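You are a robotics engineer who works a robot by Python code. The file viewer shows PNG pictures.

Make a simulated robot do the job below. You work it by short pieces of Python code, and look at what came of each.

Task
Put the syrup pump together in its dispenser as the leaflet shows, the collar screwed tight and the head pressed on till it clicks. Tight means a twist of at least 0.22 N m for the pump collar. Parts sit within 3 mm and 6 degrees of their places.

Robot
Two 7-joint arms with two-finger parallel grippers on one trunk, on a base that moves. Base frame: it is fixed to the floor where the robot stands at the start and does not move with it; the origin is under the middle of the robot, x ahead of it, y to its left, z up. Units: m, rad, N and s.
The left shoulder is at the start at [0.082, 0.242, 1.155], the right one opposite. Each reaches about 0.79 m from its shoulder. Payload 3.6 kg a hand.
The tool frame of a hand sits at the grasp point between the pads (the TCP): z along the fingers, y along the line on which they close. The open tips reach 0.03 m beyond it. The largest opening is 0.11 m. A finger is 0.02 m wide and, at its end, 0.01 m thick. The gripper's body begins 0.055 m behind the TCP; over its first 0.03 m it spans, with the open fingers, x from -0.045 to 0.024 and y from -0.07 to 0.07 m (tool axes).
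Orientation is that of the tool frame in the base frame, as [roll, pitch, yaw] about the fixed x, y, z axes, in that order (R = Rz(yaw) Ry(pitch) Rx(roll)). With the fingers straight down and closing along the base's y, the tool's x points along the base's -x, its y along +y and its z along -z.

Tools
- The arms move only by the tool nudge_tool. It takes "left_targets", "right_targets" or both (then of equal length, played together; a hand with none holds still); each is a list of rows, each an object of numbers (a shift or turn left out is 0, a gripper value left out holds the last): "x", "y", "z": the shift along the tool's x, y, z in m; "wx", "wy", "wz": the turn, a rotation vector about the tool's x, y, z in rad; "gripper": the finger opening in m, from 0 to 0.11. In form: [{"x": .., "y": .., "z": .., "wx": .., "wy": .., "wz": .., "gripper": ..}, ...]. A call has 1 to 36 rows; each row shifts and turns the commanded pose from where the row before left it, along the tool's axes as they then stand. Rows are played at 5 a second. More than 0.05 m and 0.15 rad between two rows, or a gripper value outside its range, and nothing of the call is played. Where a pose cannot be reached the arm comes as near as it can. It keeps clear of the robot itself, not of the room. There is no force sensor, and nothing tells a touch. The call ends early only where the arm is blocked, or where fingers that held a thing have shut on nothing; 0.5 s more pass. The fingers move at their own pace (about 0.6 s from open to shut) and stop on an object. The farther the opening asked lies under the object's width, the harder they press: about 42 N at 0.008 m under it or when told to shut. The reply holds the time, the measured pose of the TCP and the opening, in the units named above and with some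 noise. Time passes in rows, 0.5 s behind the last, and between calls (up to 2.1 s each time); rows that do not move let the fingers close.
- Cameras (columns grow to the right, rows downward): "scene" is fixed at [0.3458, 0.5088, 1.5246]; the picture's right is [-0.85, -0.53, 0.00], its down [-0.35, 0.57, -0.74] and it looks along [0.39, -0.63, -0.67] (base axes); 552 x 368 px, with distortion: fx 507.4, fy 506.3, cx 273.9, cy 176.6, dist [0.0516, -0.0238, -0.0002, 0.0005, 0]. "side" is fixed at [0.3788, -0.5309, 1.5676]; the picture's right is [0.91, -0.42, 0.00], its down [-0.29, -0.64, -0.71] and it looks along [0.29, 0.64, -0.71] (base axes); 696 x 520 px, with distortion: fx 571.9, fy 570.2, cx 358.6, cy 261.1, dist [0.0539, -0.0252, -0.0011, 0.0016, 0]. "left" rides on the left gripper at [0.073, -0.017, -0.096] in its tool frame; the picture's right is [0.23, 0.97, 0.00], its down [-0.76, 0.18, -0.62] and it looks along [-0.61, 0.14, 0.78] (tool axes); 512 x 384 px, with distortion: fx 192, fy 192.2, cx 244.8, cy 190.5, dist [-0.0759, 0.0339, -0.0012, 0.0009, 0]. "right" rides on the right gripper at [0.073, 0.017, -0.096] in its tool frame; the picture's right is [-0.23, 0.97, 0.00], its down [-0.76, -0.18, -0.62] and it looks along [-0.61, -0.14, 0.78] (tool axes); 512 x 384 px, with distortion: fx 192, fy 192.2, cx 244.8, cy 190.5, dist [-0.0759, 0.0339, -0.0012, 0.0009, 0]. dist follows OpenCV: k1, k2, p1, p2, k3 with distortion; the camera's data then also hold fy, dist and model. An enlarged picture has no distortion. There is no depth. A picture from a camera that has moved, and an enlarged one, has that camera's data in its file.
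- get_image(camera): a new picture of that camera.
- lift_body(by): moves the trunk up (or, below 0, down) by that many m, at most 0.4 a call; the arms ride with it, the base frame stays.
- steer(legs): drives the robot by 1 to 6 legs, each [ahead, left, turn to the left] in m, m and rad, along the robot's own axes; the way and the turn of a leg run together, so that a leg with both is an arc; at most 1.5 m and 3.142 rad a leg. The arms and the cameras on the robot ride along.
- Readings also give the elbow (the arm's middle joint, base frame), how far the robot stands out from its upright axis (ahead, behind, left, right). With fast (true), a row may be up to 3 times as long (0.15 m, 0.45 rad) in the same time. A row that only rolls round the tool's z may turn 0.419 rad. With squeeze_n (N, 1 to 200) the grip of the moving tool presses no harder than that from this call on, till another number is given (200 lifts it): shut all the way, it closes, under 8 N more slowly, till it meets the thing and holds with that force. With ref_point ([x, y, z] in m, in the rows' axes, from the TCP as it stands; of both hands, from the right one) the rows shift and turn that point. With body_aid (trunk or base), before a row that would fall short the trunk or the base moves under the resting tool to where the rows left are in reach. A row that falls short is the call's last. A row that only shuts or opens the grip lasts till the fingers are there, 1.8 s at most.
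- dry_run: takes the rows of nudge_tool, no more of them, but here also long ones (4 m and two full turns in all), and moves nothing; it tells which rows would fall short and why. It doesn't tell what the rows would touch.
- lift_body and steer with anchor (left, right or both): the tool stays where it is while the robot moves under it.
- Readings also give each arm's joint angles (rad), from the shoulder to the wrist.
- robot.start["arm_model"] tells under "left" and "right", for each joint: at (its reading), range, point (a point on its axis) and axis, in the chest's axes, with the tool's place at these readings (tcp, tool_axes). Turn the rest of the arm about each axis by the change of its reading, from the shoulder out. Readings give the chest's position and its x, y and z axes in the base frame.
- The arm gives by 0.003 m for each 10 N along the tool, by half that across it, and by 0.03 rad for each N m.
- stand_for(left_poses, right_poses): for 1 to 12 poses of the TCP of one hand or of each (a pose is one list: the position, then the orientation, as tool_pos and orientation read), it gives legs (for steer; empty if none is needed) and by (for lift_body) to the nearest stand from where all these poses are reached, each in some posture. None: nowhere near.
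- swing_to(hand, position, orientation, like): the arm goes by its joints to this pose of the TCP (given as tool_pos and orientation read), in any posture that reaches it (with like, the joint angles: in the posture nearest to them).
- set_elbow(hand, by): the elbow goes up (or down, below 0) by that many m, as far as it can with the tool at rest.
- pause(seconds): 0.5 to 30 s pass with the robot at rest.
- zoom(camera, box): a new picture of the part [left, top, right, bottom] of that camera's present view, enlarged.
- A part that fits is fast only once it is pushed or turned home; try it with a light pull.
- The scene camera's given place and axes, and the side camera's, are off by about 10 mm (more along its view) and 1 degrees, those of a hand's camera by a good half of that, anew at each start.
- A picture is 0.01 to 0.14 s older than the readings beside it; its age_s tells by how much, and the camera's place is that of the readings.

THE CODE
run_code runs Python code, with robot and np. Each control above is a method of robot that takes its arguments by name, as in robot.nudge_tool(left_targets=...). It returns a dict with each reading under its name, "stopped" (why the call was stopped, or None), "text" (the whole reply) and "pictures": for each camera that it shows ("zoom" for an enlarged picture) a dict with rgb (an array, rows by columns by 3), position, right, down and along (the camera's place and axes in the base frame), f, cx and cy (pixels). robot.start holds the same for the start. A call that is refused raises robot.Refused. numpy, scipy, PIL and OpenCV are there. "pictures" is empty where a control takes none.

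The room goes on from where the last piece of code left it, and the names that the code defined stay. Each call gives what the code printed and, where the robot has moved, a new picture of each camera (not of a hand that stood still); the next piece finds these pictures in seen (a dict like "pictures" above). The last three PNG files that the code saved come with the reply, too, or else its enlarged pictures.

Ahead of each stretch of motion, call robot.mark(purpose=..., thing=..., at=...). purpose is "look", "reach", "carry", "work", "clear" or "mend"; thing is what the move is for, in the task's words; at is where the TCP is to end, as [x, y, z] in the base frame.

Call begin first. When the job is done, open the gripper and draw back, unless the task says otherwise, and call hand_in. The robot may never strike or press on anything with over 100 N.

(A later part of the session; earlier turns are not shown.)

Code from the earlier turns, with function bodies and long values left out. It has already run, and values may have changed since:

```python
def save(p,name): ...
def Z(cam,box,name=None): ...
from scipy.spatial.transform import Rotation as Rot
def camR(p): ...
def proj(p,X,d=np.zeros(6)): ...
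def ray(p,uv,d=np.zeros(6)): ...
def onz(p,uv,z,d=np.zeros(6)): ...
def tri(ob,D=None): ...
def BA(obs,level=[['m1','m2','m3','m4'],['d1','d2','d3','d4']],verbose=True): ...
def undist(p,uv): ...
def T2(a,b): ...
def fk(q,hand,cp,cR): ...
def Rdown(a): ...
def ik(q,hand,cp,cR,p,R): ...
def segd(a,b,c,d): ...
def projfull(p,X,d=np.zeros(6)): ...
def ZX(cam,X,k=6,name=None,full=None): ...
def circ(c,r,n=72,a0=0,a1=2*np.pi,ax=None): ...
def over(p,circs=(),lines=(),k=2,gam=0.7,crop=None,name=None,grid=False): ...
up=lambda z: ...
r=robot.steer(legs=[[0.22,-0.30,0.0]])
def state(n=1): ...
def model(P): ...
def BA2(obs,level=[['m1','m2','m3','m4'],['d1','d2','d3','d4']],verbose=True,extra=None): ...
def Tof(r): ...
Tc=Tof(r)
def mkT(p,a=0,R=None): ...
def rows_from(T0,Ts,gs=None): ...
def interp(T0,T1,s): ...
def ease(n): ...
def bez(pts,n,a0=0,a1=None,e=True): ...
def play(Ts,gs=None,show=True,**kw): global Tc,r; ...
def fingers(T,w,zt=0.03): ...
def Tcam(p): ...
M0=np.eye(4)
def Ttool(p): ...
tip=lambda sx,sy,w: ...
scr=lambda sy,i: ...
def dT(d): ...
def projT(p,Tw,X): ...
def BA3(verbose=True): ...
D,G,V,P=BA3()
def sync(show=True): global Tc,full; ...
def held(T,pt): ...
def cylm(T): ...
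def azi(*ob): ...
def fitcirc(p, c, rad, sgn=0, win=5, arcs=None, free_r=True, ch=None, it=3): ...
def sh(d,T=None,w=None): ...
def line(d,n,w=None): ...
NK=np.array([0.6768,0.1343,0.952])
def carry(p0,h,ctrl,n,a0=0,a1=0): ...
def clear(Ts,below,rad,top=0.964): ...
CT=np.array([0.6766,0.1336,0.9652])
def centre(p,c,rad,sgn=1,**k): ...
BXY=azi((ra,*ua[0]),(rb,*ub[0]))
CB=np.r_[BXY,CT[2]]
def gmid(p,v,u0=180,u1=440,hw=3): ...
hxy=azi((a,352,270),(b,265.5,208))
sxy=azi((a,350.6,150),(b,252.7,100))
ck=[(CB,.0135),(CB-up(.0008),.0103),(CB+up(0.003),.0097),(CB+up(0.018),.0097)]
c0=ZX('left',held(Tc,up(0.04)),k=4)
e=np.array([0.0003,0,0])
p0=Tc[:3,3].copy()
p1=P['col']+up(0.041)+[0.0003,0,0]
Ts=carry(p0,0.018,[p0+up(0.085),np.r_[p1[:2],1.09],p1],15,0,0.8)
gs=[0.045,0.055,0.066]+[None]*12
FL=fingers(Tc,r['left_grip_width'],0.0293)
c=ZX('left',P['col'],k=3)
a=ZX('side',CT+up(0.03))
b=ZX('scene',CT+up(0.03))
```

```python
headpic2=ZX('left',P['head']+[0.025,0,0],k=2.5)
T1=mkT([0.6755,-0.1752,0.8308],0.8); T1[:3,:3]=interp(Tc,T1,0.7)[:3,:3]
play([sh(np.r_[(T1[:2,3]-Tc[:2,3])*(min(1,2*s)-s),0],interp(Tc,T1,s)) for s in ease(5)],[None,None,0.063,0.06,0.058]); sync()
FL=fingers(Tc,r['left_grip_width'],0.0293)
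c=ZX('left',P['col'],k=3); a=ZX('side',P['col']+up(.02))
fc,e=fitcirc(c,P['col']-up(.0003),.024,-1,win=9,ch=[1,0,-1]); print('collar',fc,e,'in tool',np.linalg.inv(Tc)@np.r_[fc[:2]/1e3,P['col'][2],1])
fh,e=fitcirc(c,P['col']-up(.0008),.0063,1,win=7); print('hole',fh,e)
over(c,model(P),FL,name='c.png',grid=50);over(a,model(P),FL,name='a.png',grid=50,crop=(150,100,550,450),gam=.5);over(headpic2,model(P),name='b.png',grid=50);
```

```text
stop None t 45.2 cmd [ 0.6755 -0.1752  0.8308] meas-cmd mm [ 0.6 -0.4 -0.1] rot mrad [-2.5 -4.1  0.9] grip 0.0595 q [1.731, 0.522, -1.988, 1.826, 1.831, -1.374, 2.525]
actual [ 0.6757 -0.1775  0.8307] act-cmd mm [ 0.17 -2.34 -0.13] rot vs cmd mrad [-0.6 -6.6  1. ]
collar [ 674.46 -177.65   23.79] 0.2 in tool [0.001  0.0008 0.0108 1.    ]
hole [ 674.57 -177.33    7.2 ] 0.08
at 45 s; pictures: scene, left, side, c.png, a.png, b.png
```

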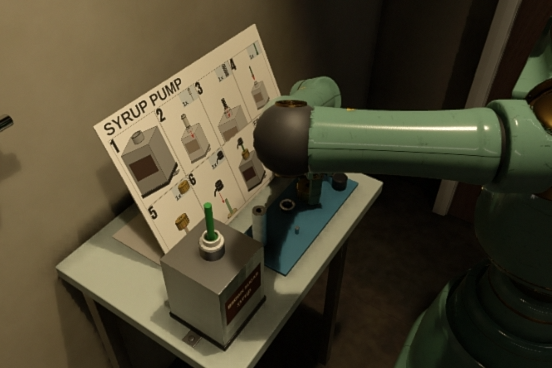

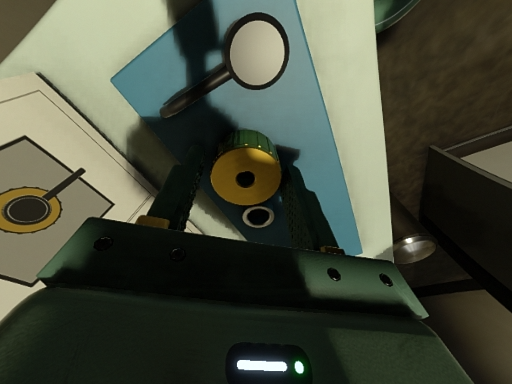

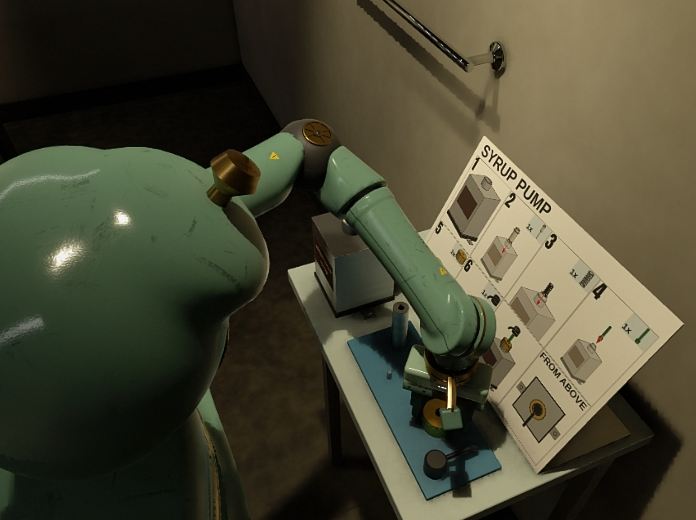

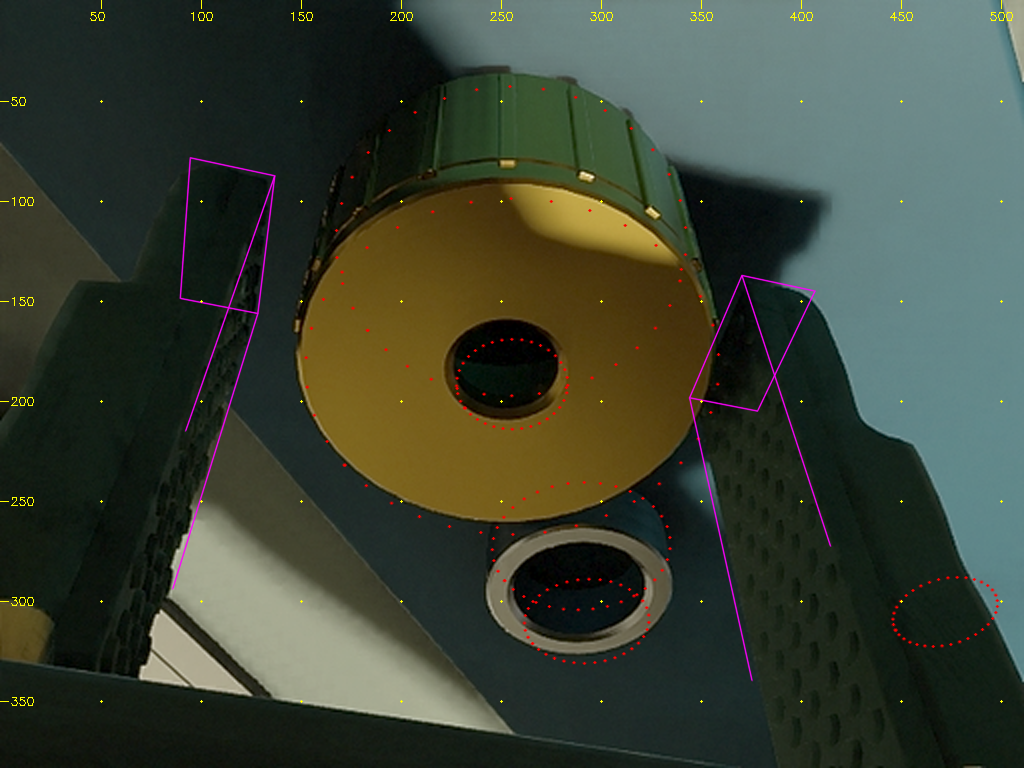

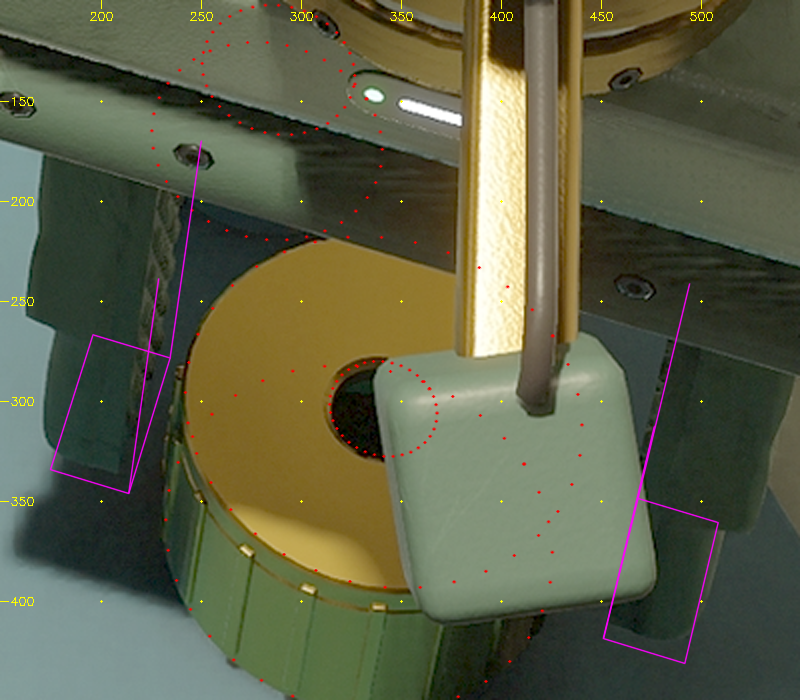

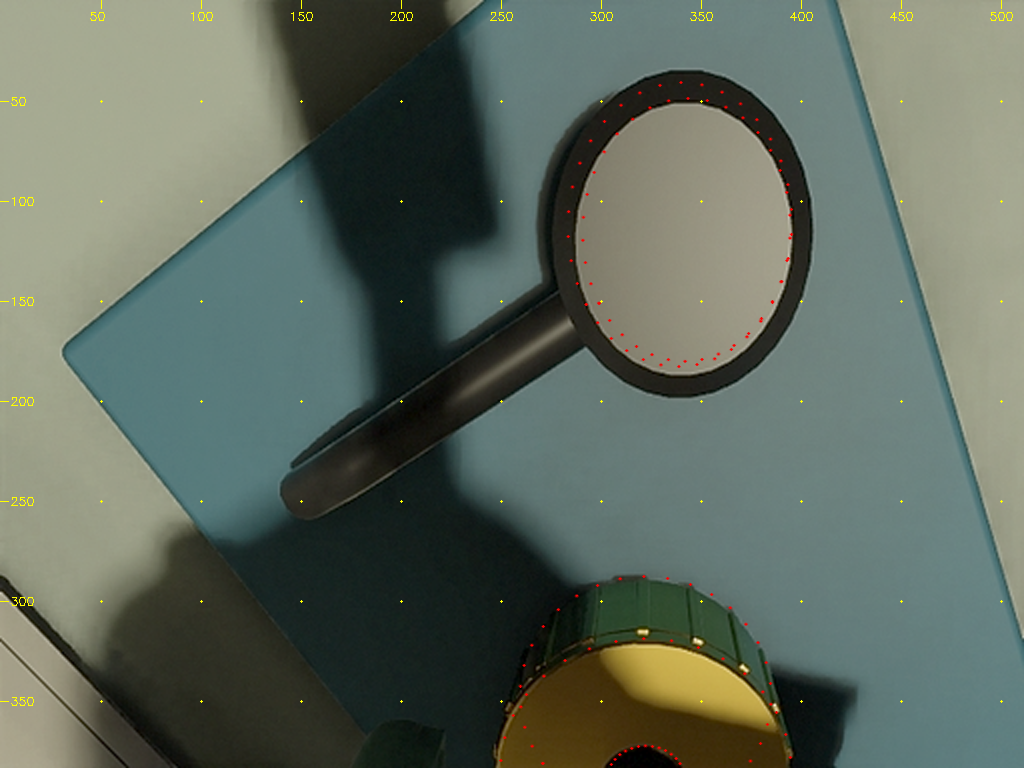

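```python
T1=Tc@dT(np.array([0.0007,0.0005,0,0,0,0]))
play([T1,T1],[0.054,0.0],squeeze_n=25); sync()
assert 0.045<r['left_grip_width']<0.052
def collar_in_tool(show=True):
    # the collar's top face in the tool's frame, from the hand camera alone
    c=ZX('left',held(Tc,up(0.011)),k=3); q=dict(c); Tq=mkT([0,0,0])@M0
    q['position']=Tq[:3,3];q['right'],q['down'],q['along']=Tq[:3,:3].T
    f1=fitcirc(q,np.array([0,0,-0.011]),.024,-1,win=10,ch=[1,0,-1],arcs=[(-50,50),(130,230)]); f2=fitcirc(q,np.r_[f1[0][:2]/1e3,-0.011],.0072,0,win=3)
    if show: print('collar in tool (x flipped)',f1,f2)
    return c,q
cg,_=collar_in_tool()
robot.mark(purpose='carry',thing='pump collar',at=list(CB+up(0.022)))
p0=Tc[:3,3].copy(); pe=np.array([0.6768,0.1330,1.096])
Ts=carry(p0,0.02,[p0+up(0.27),pe+[0,-0.06,0.045],pe],17,0.8,1.5); print(clear(Ts,.041,.03,1.029))
print(robot.dry_run(left_targets=rows_from(Tc,Ts))['text'])
play(Ts); sync()
c,q=collar_in_tool()
ST=CB+up(.063)
a=ZX('side',ST+up(0.015)); b=ZX('scene',ST+up(0.02))
ck=[(ST,.0055),(np.r_[BXY,Tc[2,3]-.011],.024),(np.r_[BXY,Tc[2,3]-.011],.007),(np.r_[BXY,Tc[2,3]-.041],.024)]
over(a,ck,name='a.png',grid=25,gam=.6,crop=(220,50,480,380),k=3);over(b,ck,name='b.png',grid=25,gam=.6,crop=(130,0,420,320),k=3);over(c,ck[:1],name='c.png',grid=50);
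```

```text
stop None t 46.2 cmd [ 0.6748 -0.1777  0.8307] meas-cmd mm [ 0.1  1.3 -0.2] rot mrad [-1.9  2.5 -0. ] grip 0.048 q [1.733, 0.524, -1.99, 1.834, 1.829, -1.375, 2.531]
actual [ 0.675  -0.177   0.8308] act-cmd mm [0.2  0.66 0.14] rot vs cmd mrad [-0.6  3.2 -1. ]
collar in tool (x flipped) (array([-0.65, -0.28, 23.59]), 0.11) (array([-0.66, -0.29,  7.11]), 0.1)
{'box': 0.125, 'neck': 0.026, 'holder': 0.1568}
every row is in reach
stop None t 50.1 cmd [0.6768 0.133  1.096 ] meas-cmd mm [-0.3  2.7  0.3] rot mrad [ 5.   0.2 -1.4] grip 0.0482 q [2.525, 1.215, -2.133, 1.693, 2.573, -2.131, 2.655]
actual [0.6765 0.1335 1.0957] act-cmd mm [-0.27  0.53 -0.33] rot vs cmd mrad [ 5.1 -0.6 -1.3]
collar in tool (x flipped) (array([-0.62, -0.29, 23.57]), 0.1) (array([-0.64, -0.28,  7.14]), 0.1)
at 50 s; pictures: scene, left, side, a.png, b.png, c.png
```

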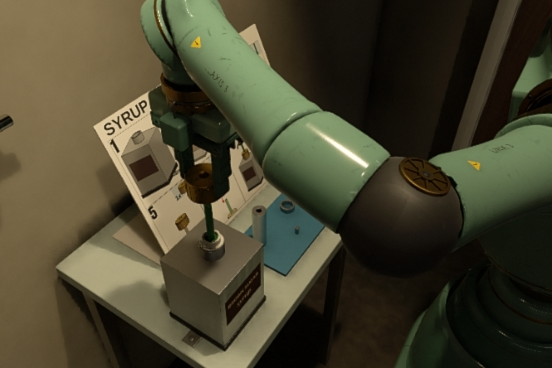

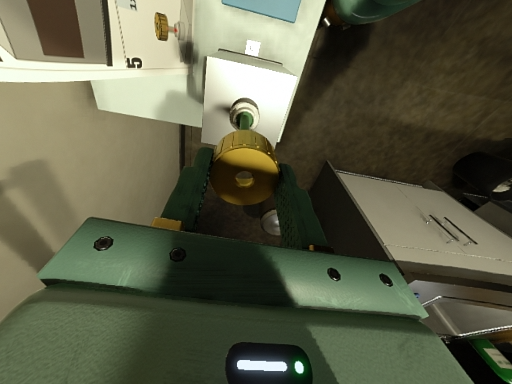

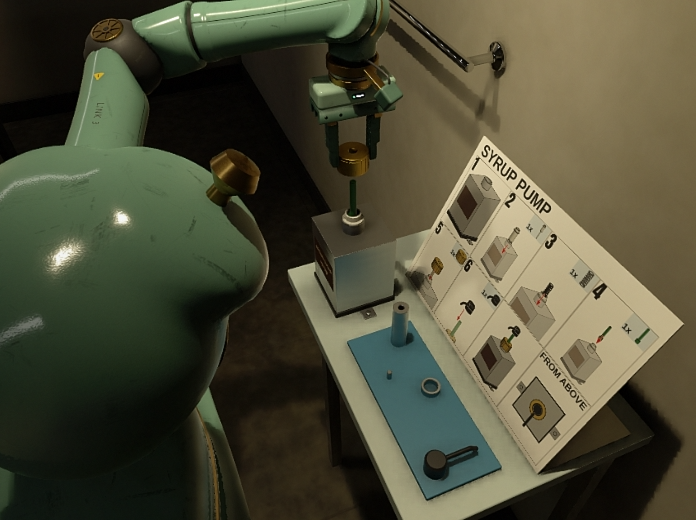

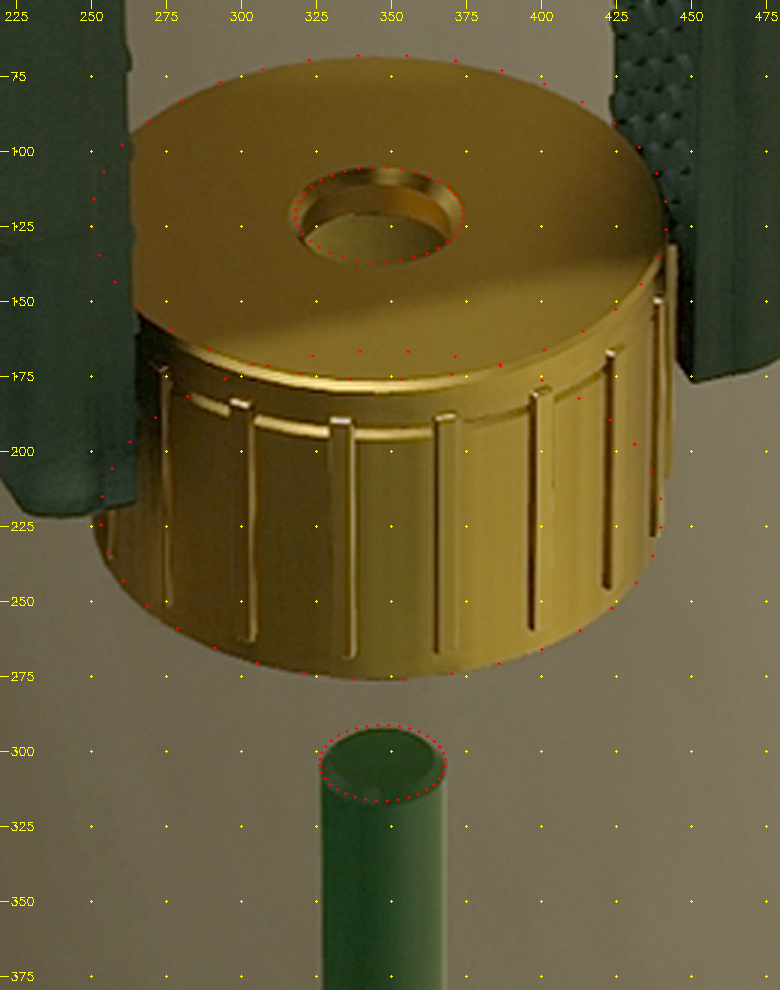

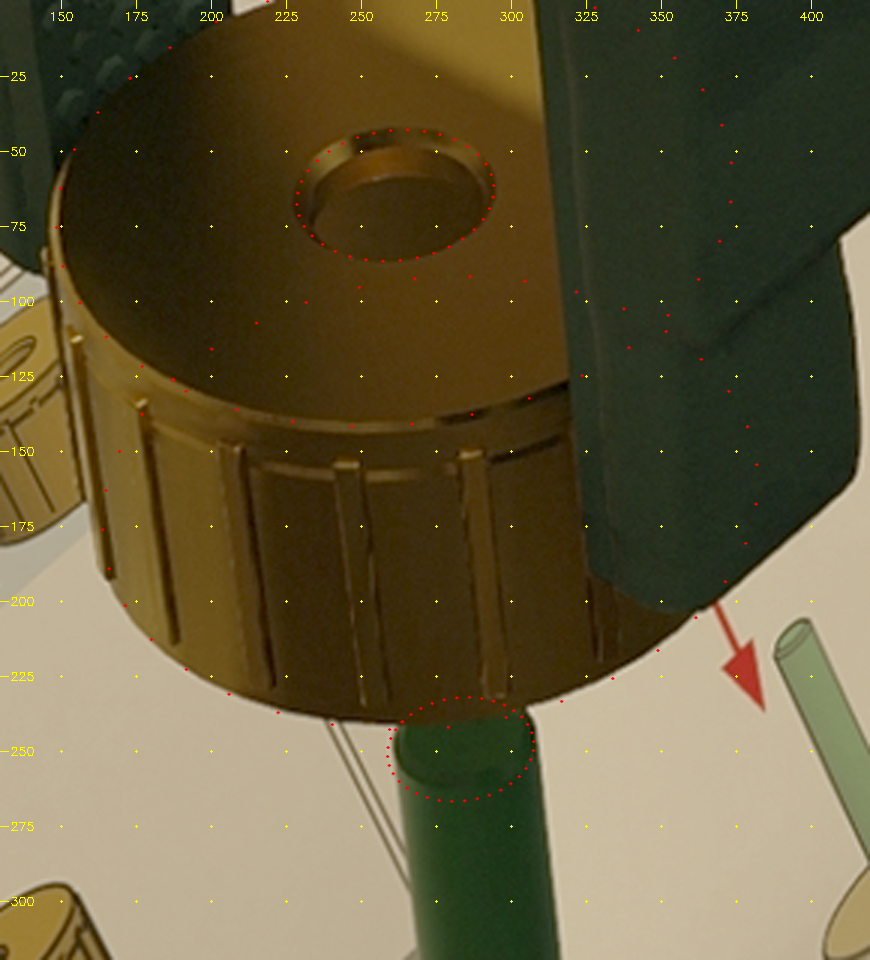

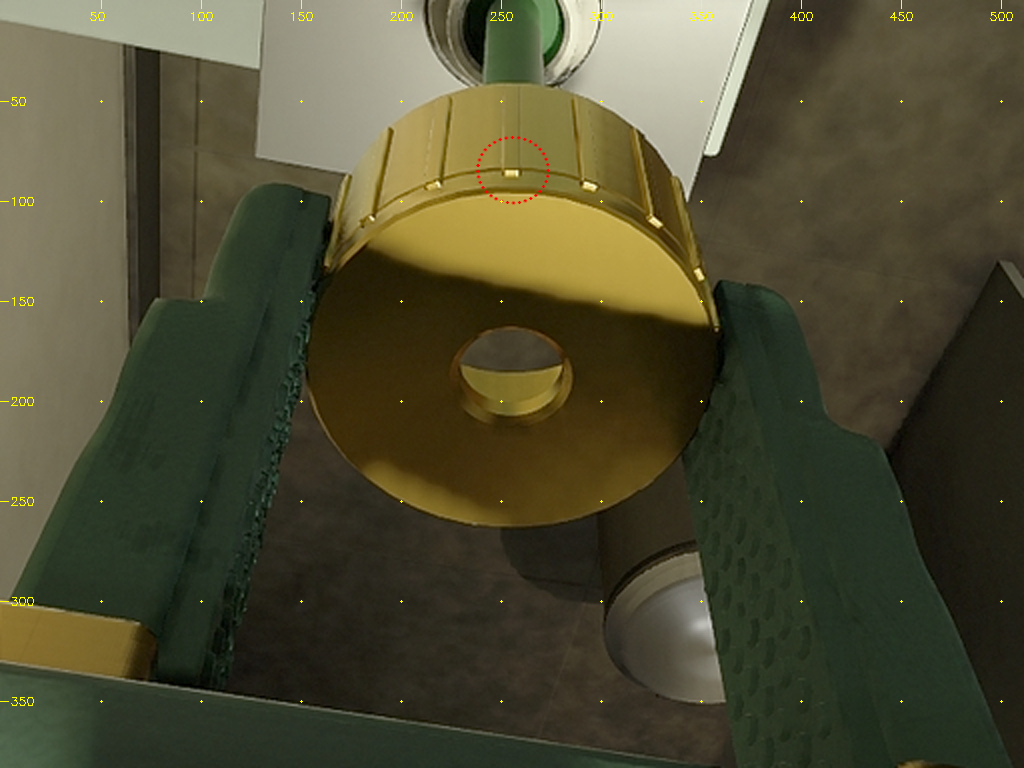

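```python
SXY=azi((a,347.5,310),(b,284.8,250)); hxy=azi((a,345.2,121),(b,260.8,64.5)); print(SXY,hxy)
e=np.r_[SXY-hxy,0]
play(line(e-up(0.049),5,w=[-0.002,0,0])); sync()
a=ZX('side',ST-up(0.015)); b=ZX('scene',ST-up(0.015))
def colm(xy,z): return [(np.r_[xy,z],.0237),(np.r_[xy,z],.0072),(np.r_[xy,z-.03],.0242)]
ck=colm(SXY,Tc[2,3]-.011)+[(ST,.0055)]
over(a,ck,name='a.png',grid=25,gam=.6,crop=(230,120,470,400),k=4);over(b,ck,name='b.png',grid=25,gam=.6,crop=(140,20,400,300),k=4);
```

```text
[0.6765 0.1331] [0.6765 0.1339]
stop None t 51.5 cmd [0.6765 0.1328 1.0467] meas-cmd mm [ 0.9 -0.7  0.3] rot mrad [-5.2  0.2 -4.1] grip 0.0482 q [2.412, 1.262, -2.121, 1.754, 2.428, -1.984, 2.594]
actual [0.6765 0.1317 1.0469] act-cmd mm [-0.08 -1.1   0.2 ] rot vs cmd mrad [-4.6 -1.1 -0.5]
at 52 s; pictures: scene, left, side, a.png, b.png
```

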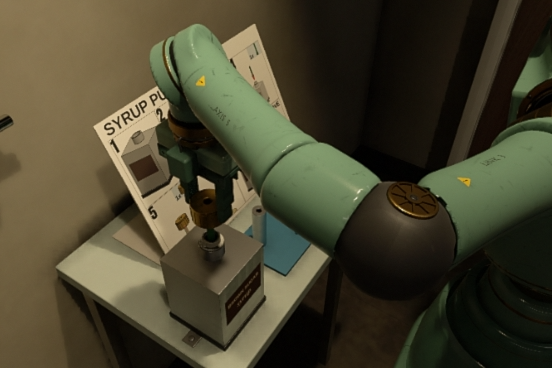

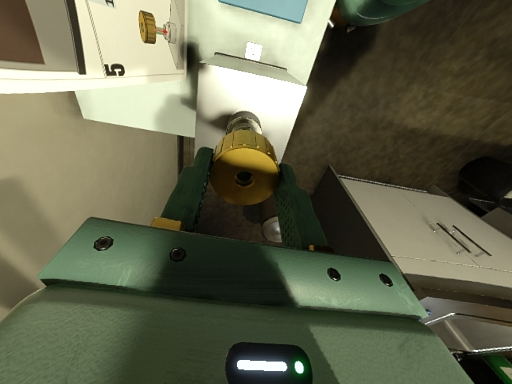

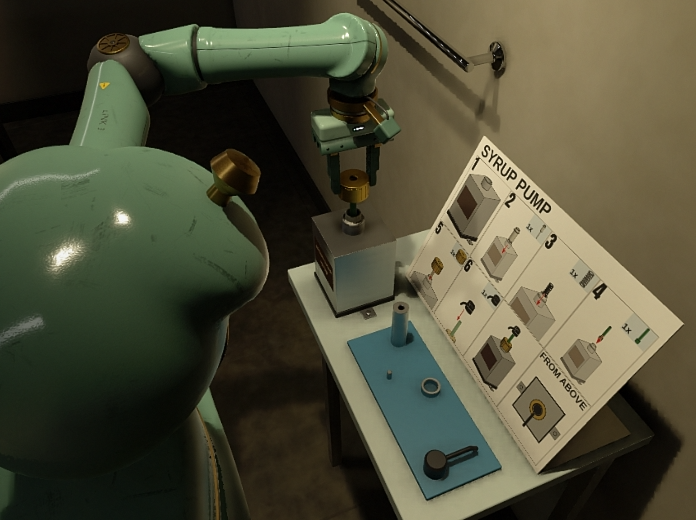

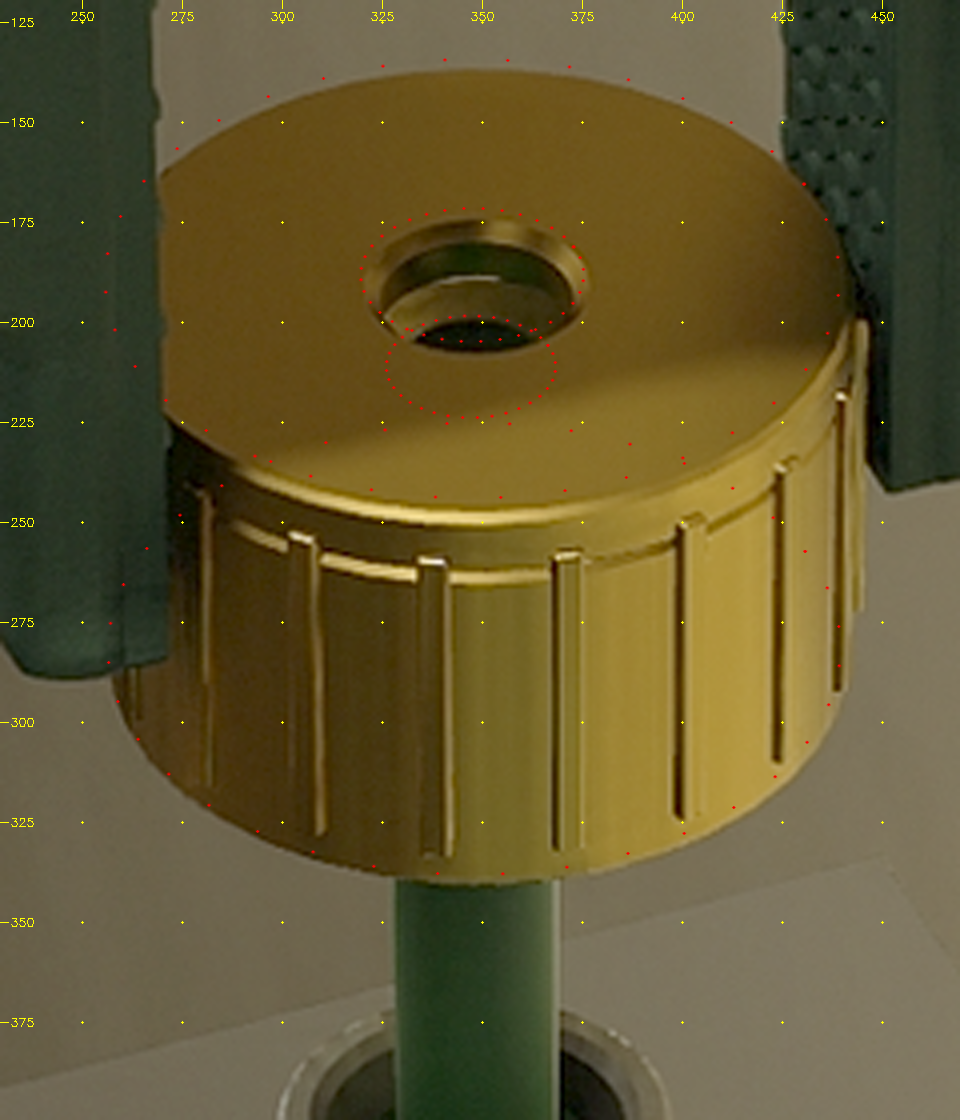

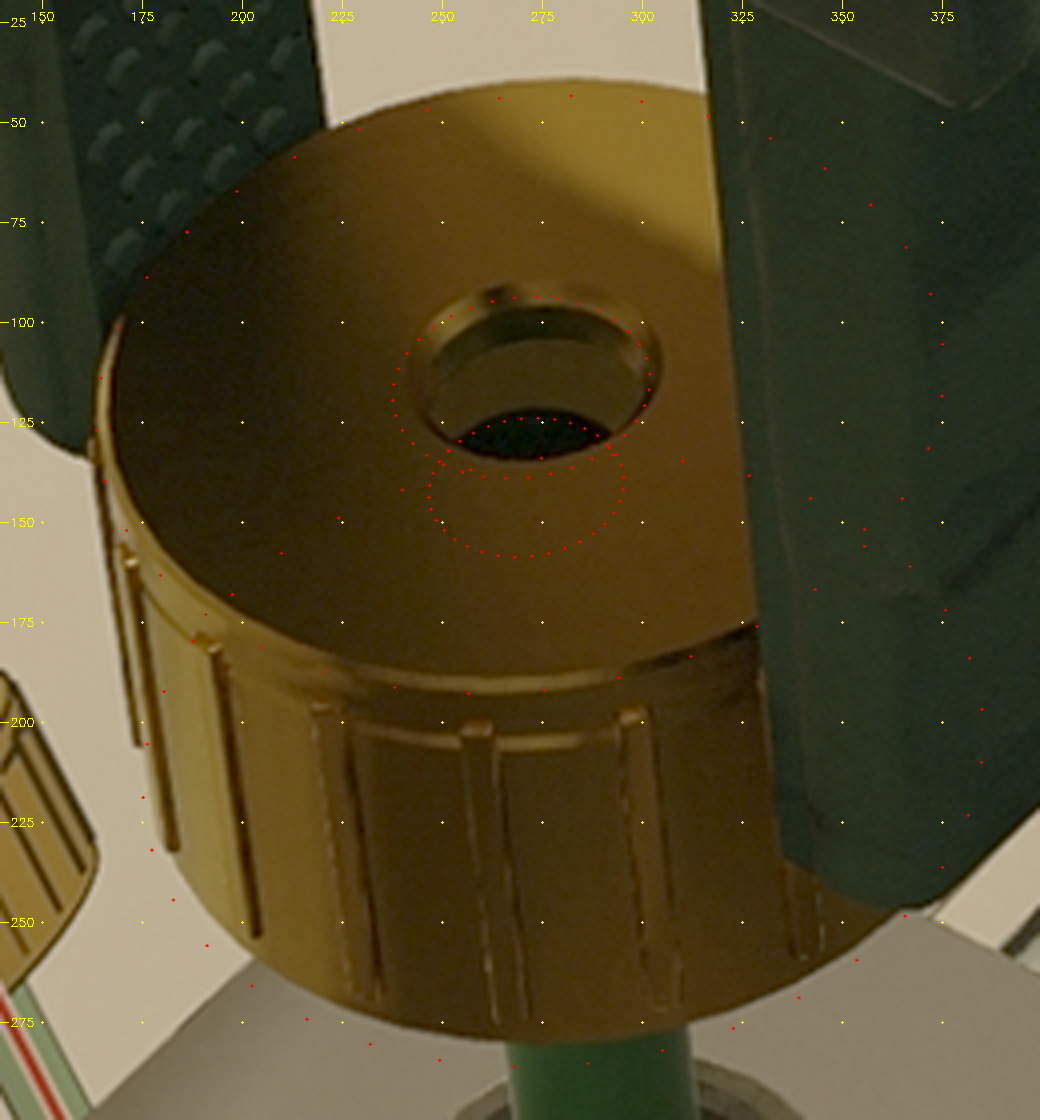

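```python
hxy=azi((a,348.5,190.5),(b,273,112)); h3=tri([(a,348.5,190.5),(b,273,112)],D); print(hxy,h3)
e=np.r_[SXY-hxy,0]; e2=np.r_[np.array([0.6768,0.134])-hxy,0]; print(e,e2)
hs=(0.002,0.004,0.007,0.012,0.020,0.030,0.040,0.046,0.048)
play([sh(e+(e2-e)*h/0.048-up(h)) for h in hs]); sync()
def colpics(z,gam=.6,k=3):
    global a,b
    a=ZX('side',CB+up(0.02)); b=ZX('scene',CB+up(0.02))
    ck=colm(NK[:2],z)+[(ST,.0055)]
    over(a,ck,name='a.png',grid=25,gam=gam,crop=(230,100,470,450),k=k);over(b,ck,name='b.png',grid=25,gam=gam,crop=(140,20,420,368),k=k);
colpics(h3[2]-0.048)
```

```text
[0.6763 0.1321] [0.6763 0.1319 1.0361]
[0.0002 0.001  0.    ] [0.0005 0.0019 0.    ]
stop None t 53.6 cmd [0.677  0.1336 0.9989] meas-cmd mm [ 1.7  0.9 -0.4] rot mrad [-2.5  1.4 -3.6] grip 0.0482 q [2.293, 1.286, -2.121, 1.775, 2.292, -1.838, 2.522]
actual [0.6777 0.1341 0.9995] act-cmd mm [0.75 0.49 0.65] rot vs cmd mrad [-0.6 -1.1 -0.8]
at 54 s; pictures: scene, left, side, a.png, b.png
```

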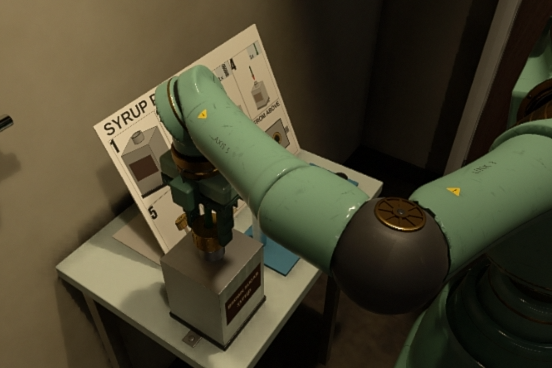

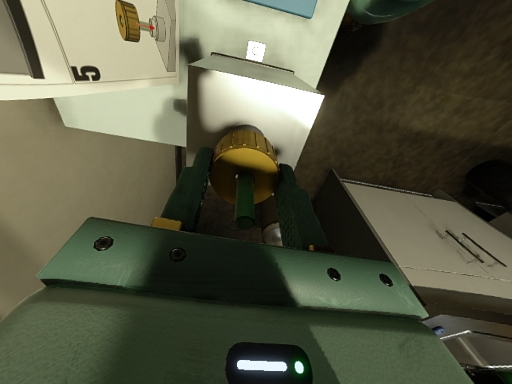

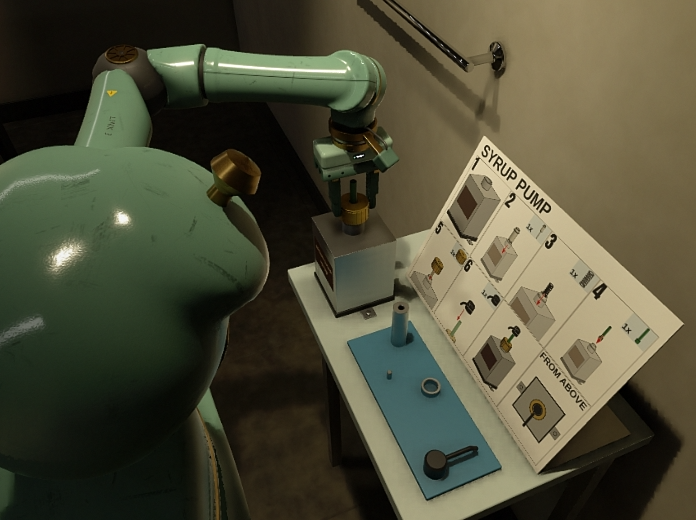

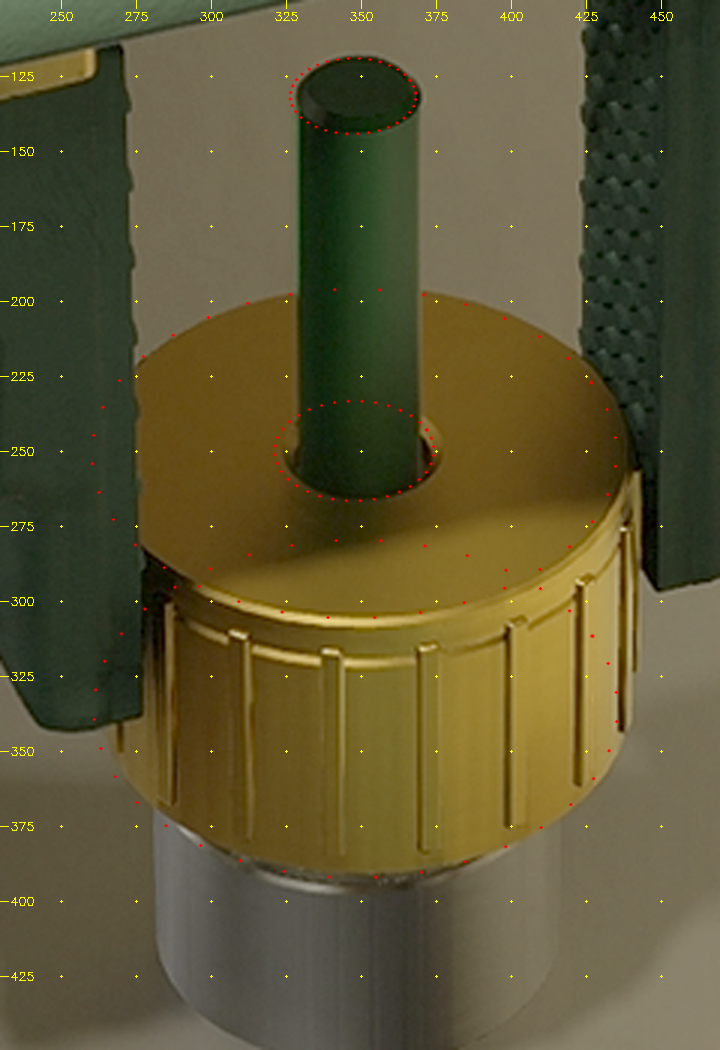

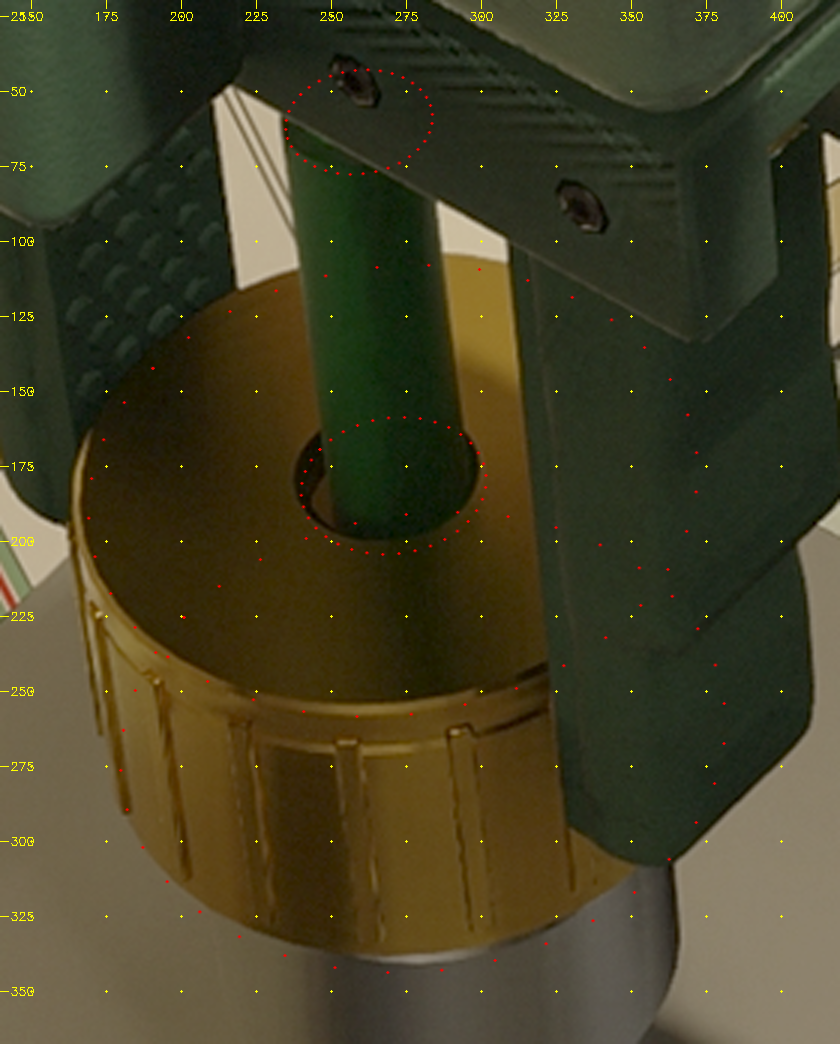

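```python
hxy=azi((a,350.3,249.5),(b,268.5,178)); h3=tri([(a,350.3,249.5),(b,268.5,178)],D); print(hxy,h3)
def colpos(z,xy=None,win=8):
    xy=NK[:2] if xy is None else xy; ob=[]
    for cam,az in(('side',246),('scene',131)):
        p=ZX(cam,CB+up(0.012))
        u,fc,e=centre(p,np.r_[xy,z-.0297],.0241,-1,win=win,arcs=[(az-75,az+75)],free_r=False,ch=[1,0,-1.3]); ob.append((p,*u)); print('  ',cam,fc,e)
    X=tri(ob,D)+up(.0297); print('collar top centre',X); return X
X0=colpos(0.9886)
e=np.r_[NK[:2]-hxy,0]; print(e)
play([sh(e-up(h)) for h in (0.001,0.0025,0.005,0.0075,0.010)]); sync()
X1=colpos(0.9786); _=collar_in_tool()
colpics(0.9786)
```

```text
[0.6775 0.1341] [0.6776 0.1339 0.9883]
   side [677.36 133.52  24.1 ] 0.29
   scene [677.76 133.93  24.1 ] 0.21
collar top centre [0.6777 0.1338 0.9884]
[-0.0007  0.0002  0.    ]
stop None t 54.8 cmd [0.677  0.1342 0.9895] meas-cmd mm [0.7 0.9 1.3] rot mrad [-0.1  0.3 -2.8] grip 0.0481 q [2.272, 1.292, -2.121, 1.784, 2.265, -1.81, 2.513]
actual [0.6775 0.1329 0.9909] act-cmd mm [ 0.53 -1.32  1.41] rot vs cmd mrad [ 1.5  0.3 -0.4]
   side [676.87 134.22  24.1 ] 0.1
   scene [677.31 133.5   24.1 ] 0.25
collar top centre [0.6768 0.1338 0.9791]
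collar in tool (x flipped) (array([-0.75, -0.37, 23.54]), 0.24) (array([-0.76, -0.32,  7.13]), 0.12)
at 55 s; pictures: scene, left, side, a.png, b.png
```

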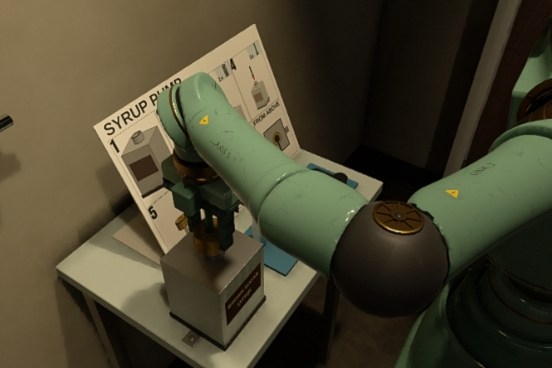

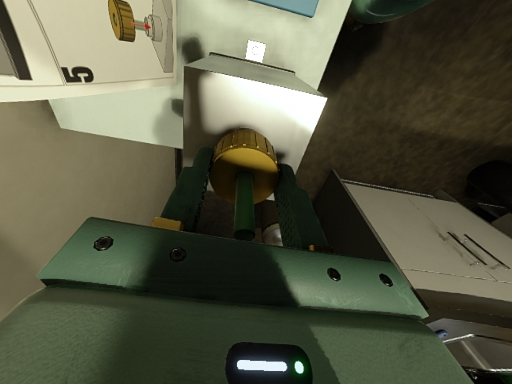

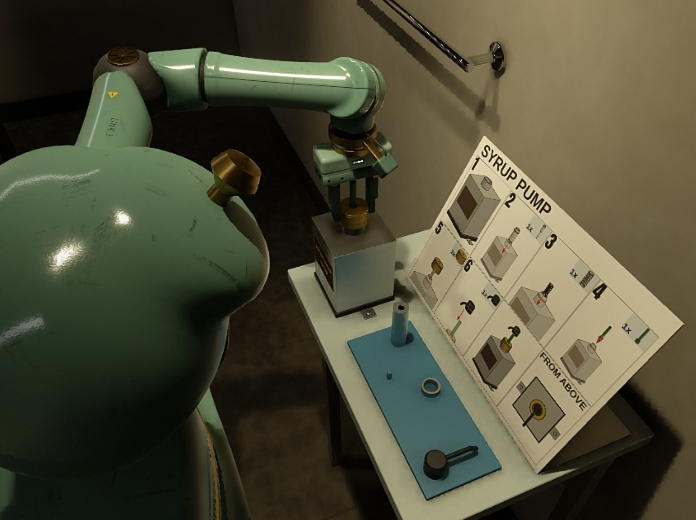

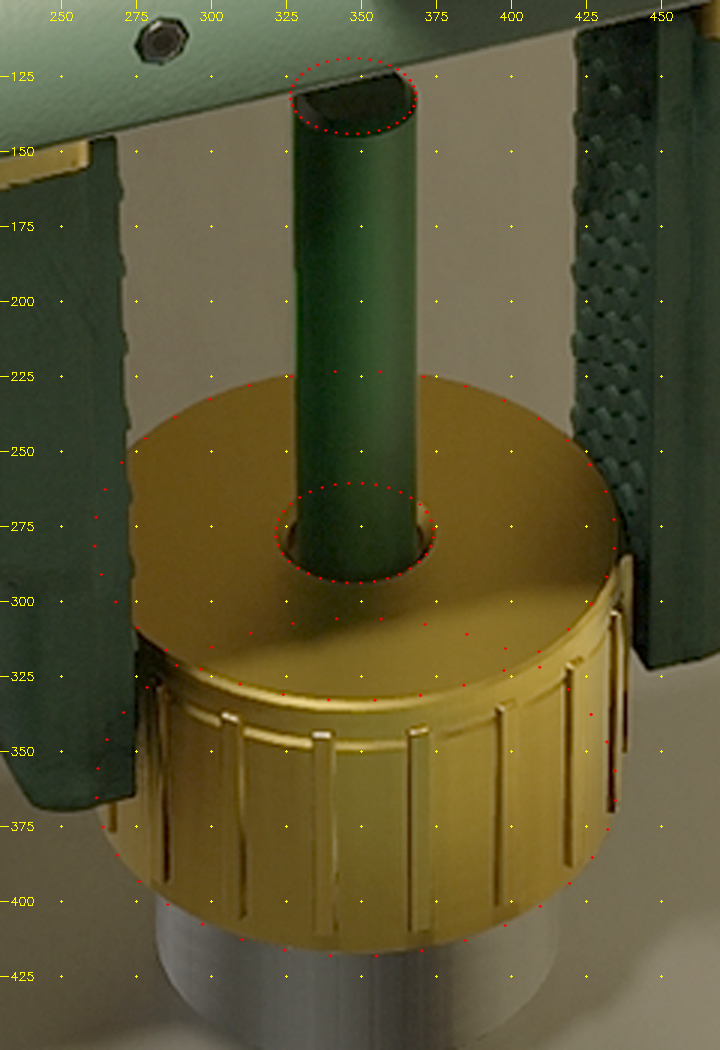

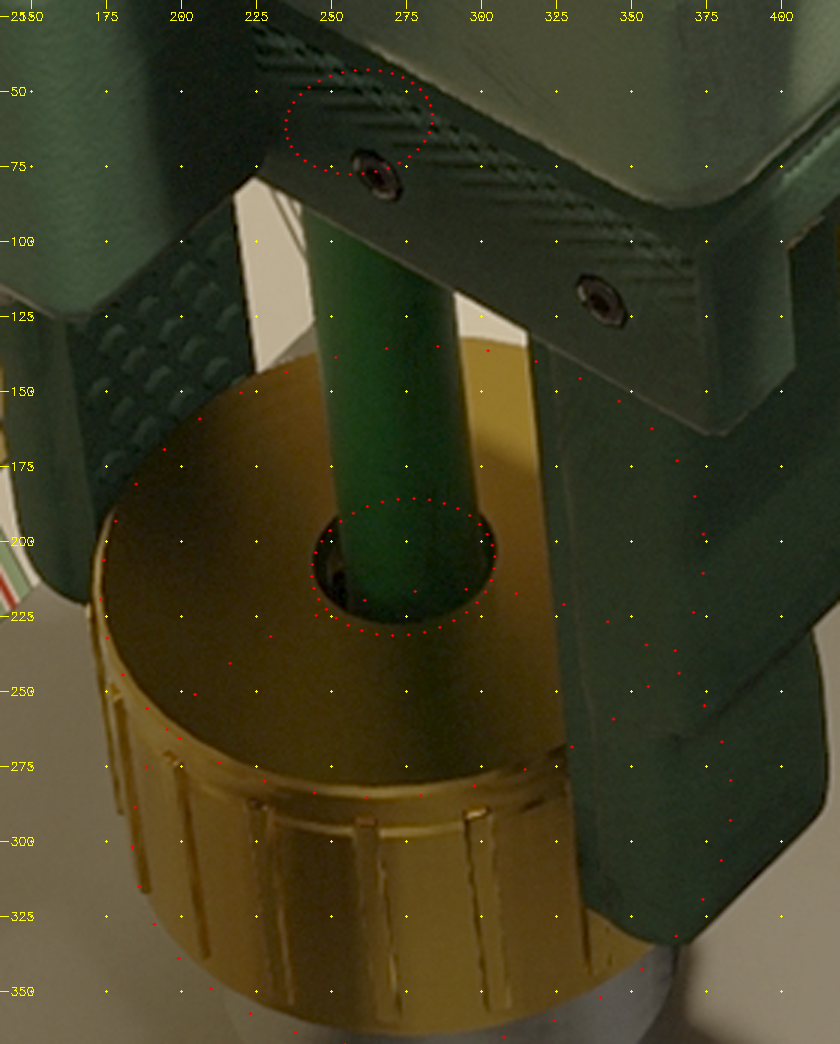

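```python
robot.mark(purpose='work',thing='pump collar',at=list(CB+up(0.016)))
play([sh(-up(h)) for h in (0.0012,0.0025)]); sync()
X2=colpos(0.978); _=collar_in_tool()
```

```text
stop None t 55.5 cmd [0.6775 0.1329 0.9884] meas-cmd mm [0.1 2.2 2.3] rot mrad [ 0.4 -0.1 -2.4] grip 0.0481 q [2.271, 1.29, -2.121, 1.782, 2.264, -1.808, 2.512]
actual [0.6775 0.1328 0.9909] act-cmd mm [-0.01 -0.06  2.52] rot vs cmd mrad [ 0.4 -0.9 -0.1]
   side [677.09 134.82  24.1 ] 0.1
   scene [677.7  133.18  24.1 ] 0.25
collar top centre [0.6769 0.1339 0.979 ]
collar in tool (x flipped) (array([-0.76, -0.41, 23.53]), 0.21) (array([-0.77, -0.34,  7.13]), 0.11)
at 56 s; pictures: scene, side, 222_zoom.png, 223_zoom.png, 225_zoom.png
```

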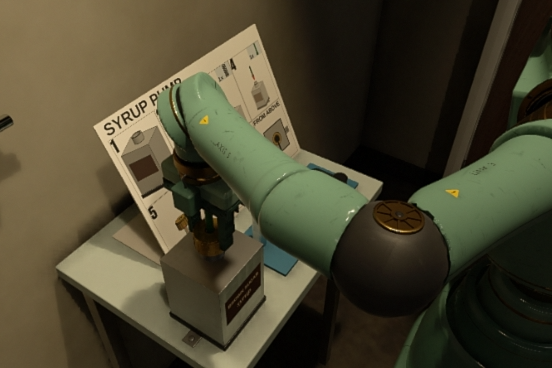

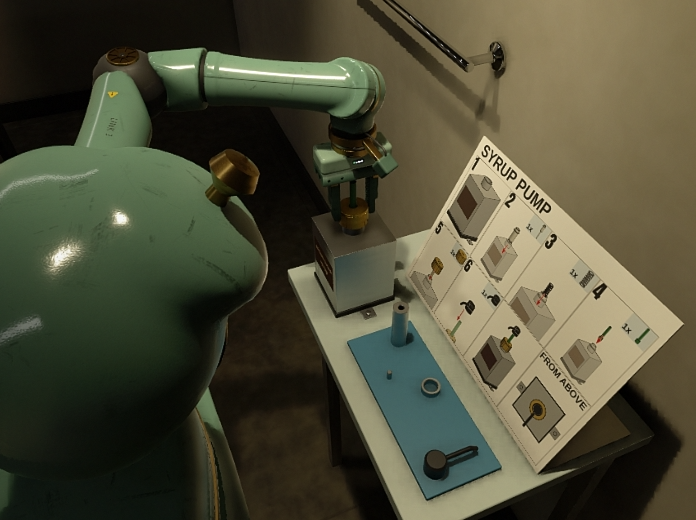

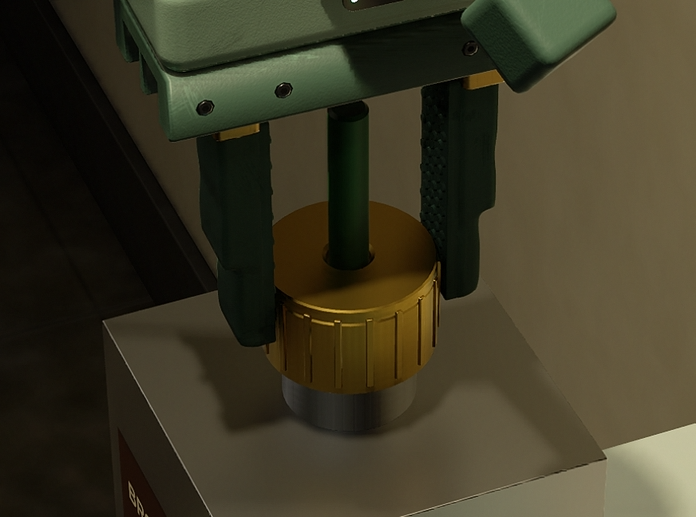

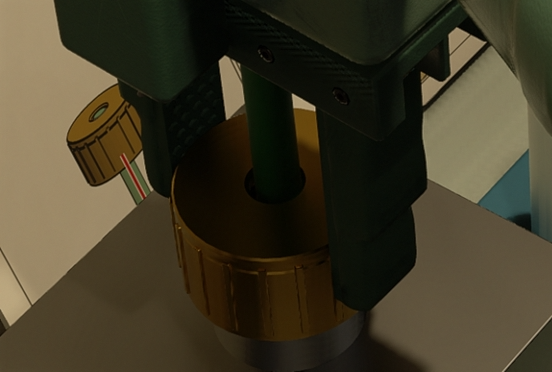

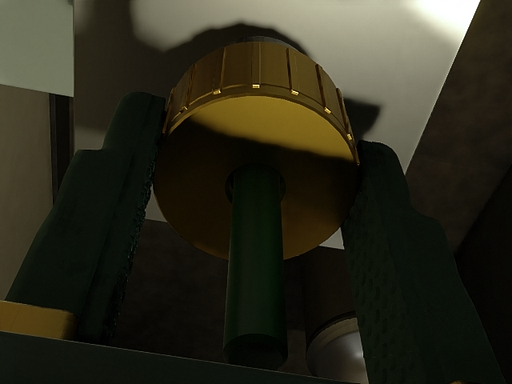

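```python
TURN=0; FEED=0; SL=[]
def ribpic():
    z=Z('left',[190,110,300,193]); z['cam']='left'; return z
def twist(steps,feed=0,**kw):
    global TURN,FEED
    T=Tc.copy();Ts=[];tot=sum(steps)
    for s in steps:
        T=T@dT(np.array([0,0,feed*s/tot,0,0,s]));Ts.append(T)
    play(Ts,**kw); sync(); TURN+=tot;FEED+=feed
    yaw=Rot.from_matrix(Tc[:3,:3]@(T_s0@dT(np.array([0,0,0,0,0,TURN])))[:3,:3].T).as_rotvec()
    SL.append((TURN,FEED,Tc.copy(),r['left_joint angles'],ribpic(),full))
    print('TURN',round(TURN,3),'FEED',round(FEED*1e3,2),'lag mrad',np.round(yaw*1e3,1),'q7 lag',round((r['left_joint angles'][6]-q7_0+TURN)*1e3,1))
T_s0=Tc.copy(); q7_0=r['left_joint angles'][6]; rib0=ribpic(); full0=full
twist([0.06,0.11]+[0.1485]*19+[0.1,0.05],feed=0.0008,squeeze_n=16)
X3=colpos(0.9775); _=collar_in_tool()
colpics(0.979); save(np.hstack([rib0['rgb'],SL[-1][4]['rgb']]),'c.png')
```

```text
stop None t 60.6 cmd [0.6775 0.1328 0.9901] meas-cmd mm [-0.6  2.6 -1.9] rot mrad [-0.5  7.  -1. ] grip 0.048 q [2.005, 1.316, -1.801, 1.777, 2.264, -1.925, -0.569]
actual [0.6778 0.1343 0.9892] act-cmd mm [ 0.27  1.47 -0.91] rot vs cmd mrad [-2.   6.1 -2. ]
TURN 3.141 FEED 0.8 lag mrad [-2.   6.1 -2. ] q7 lag 60.5
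   side [676.7  133.79  24.1 ] 0.15
   scene [677.14 133.78  24.1 ] 0.2
collar top centre [0.6769 0.1339 0.9775]
collar in tool (x flipped) (array([-1.15, -0.44, 23.82]), 0.2) (array([-0.59, -0.29,  7.12]), 0.37)
at 61 s; pictures: scene, left, side, a.png, b.png, c.png
```

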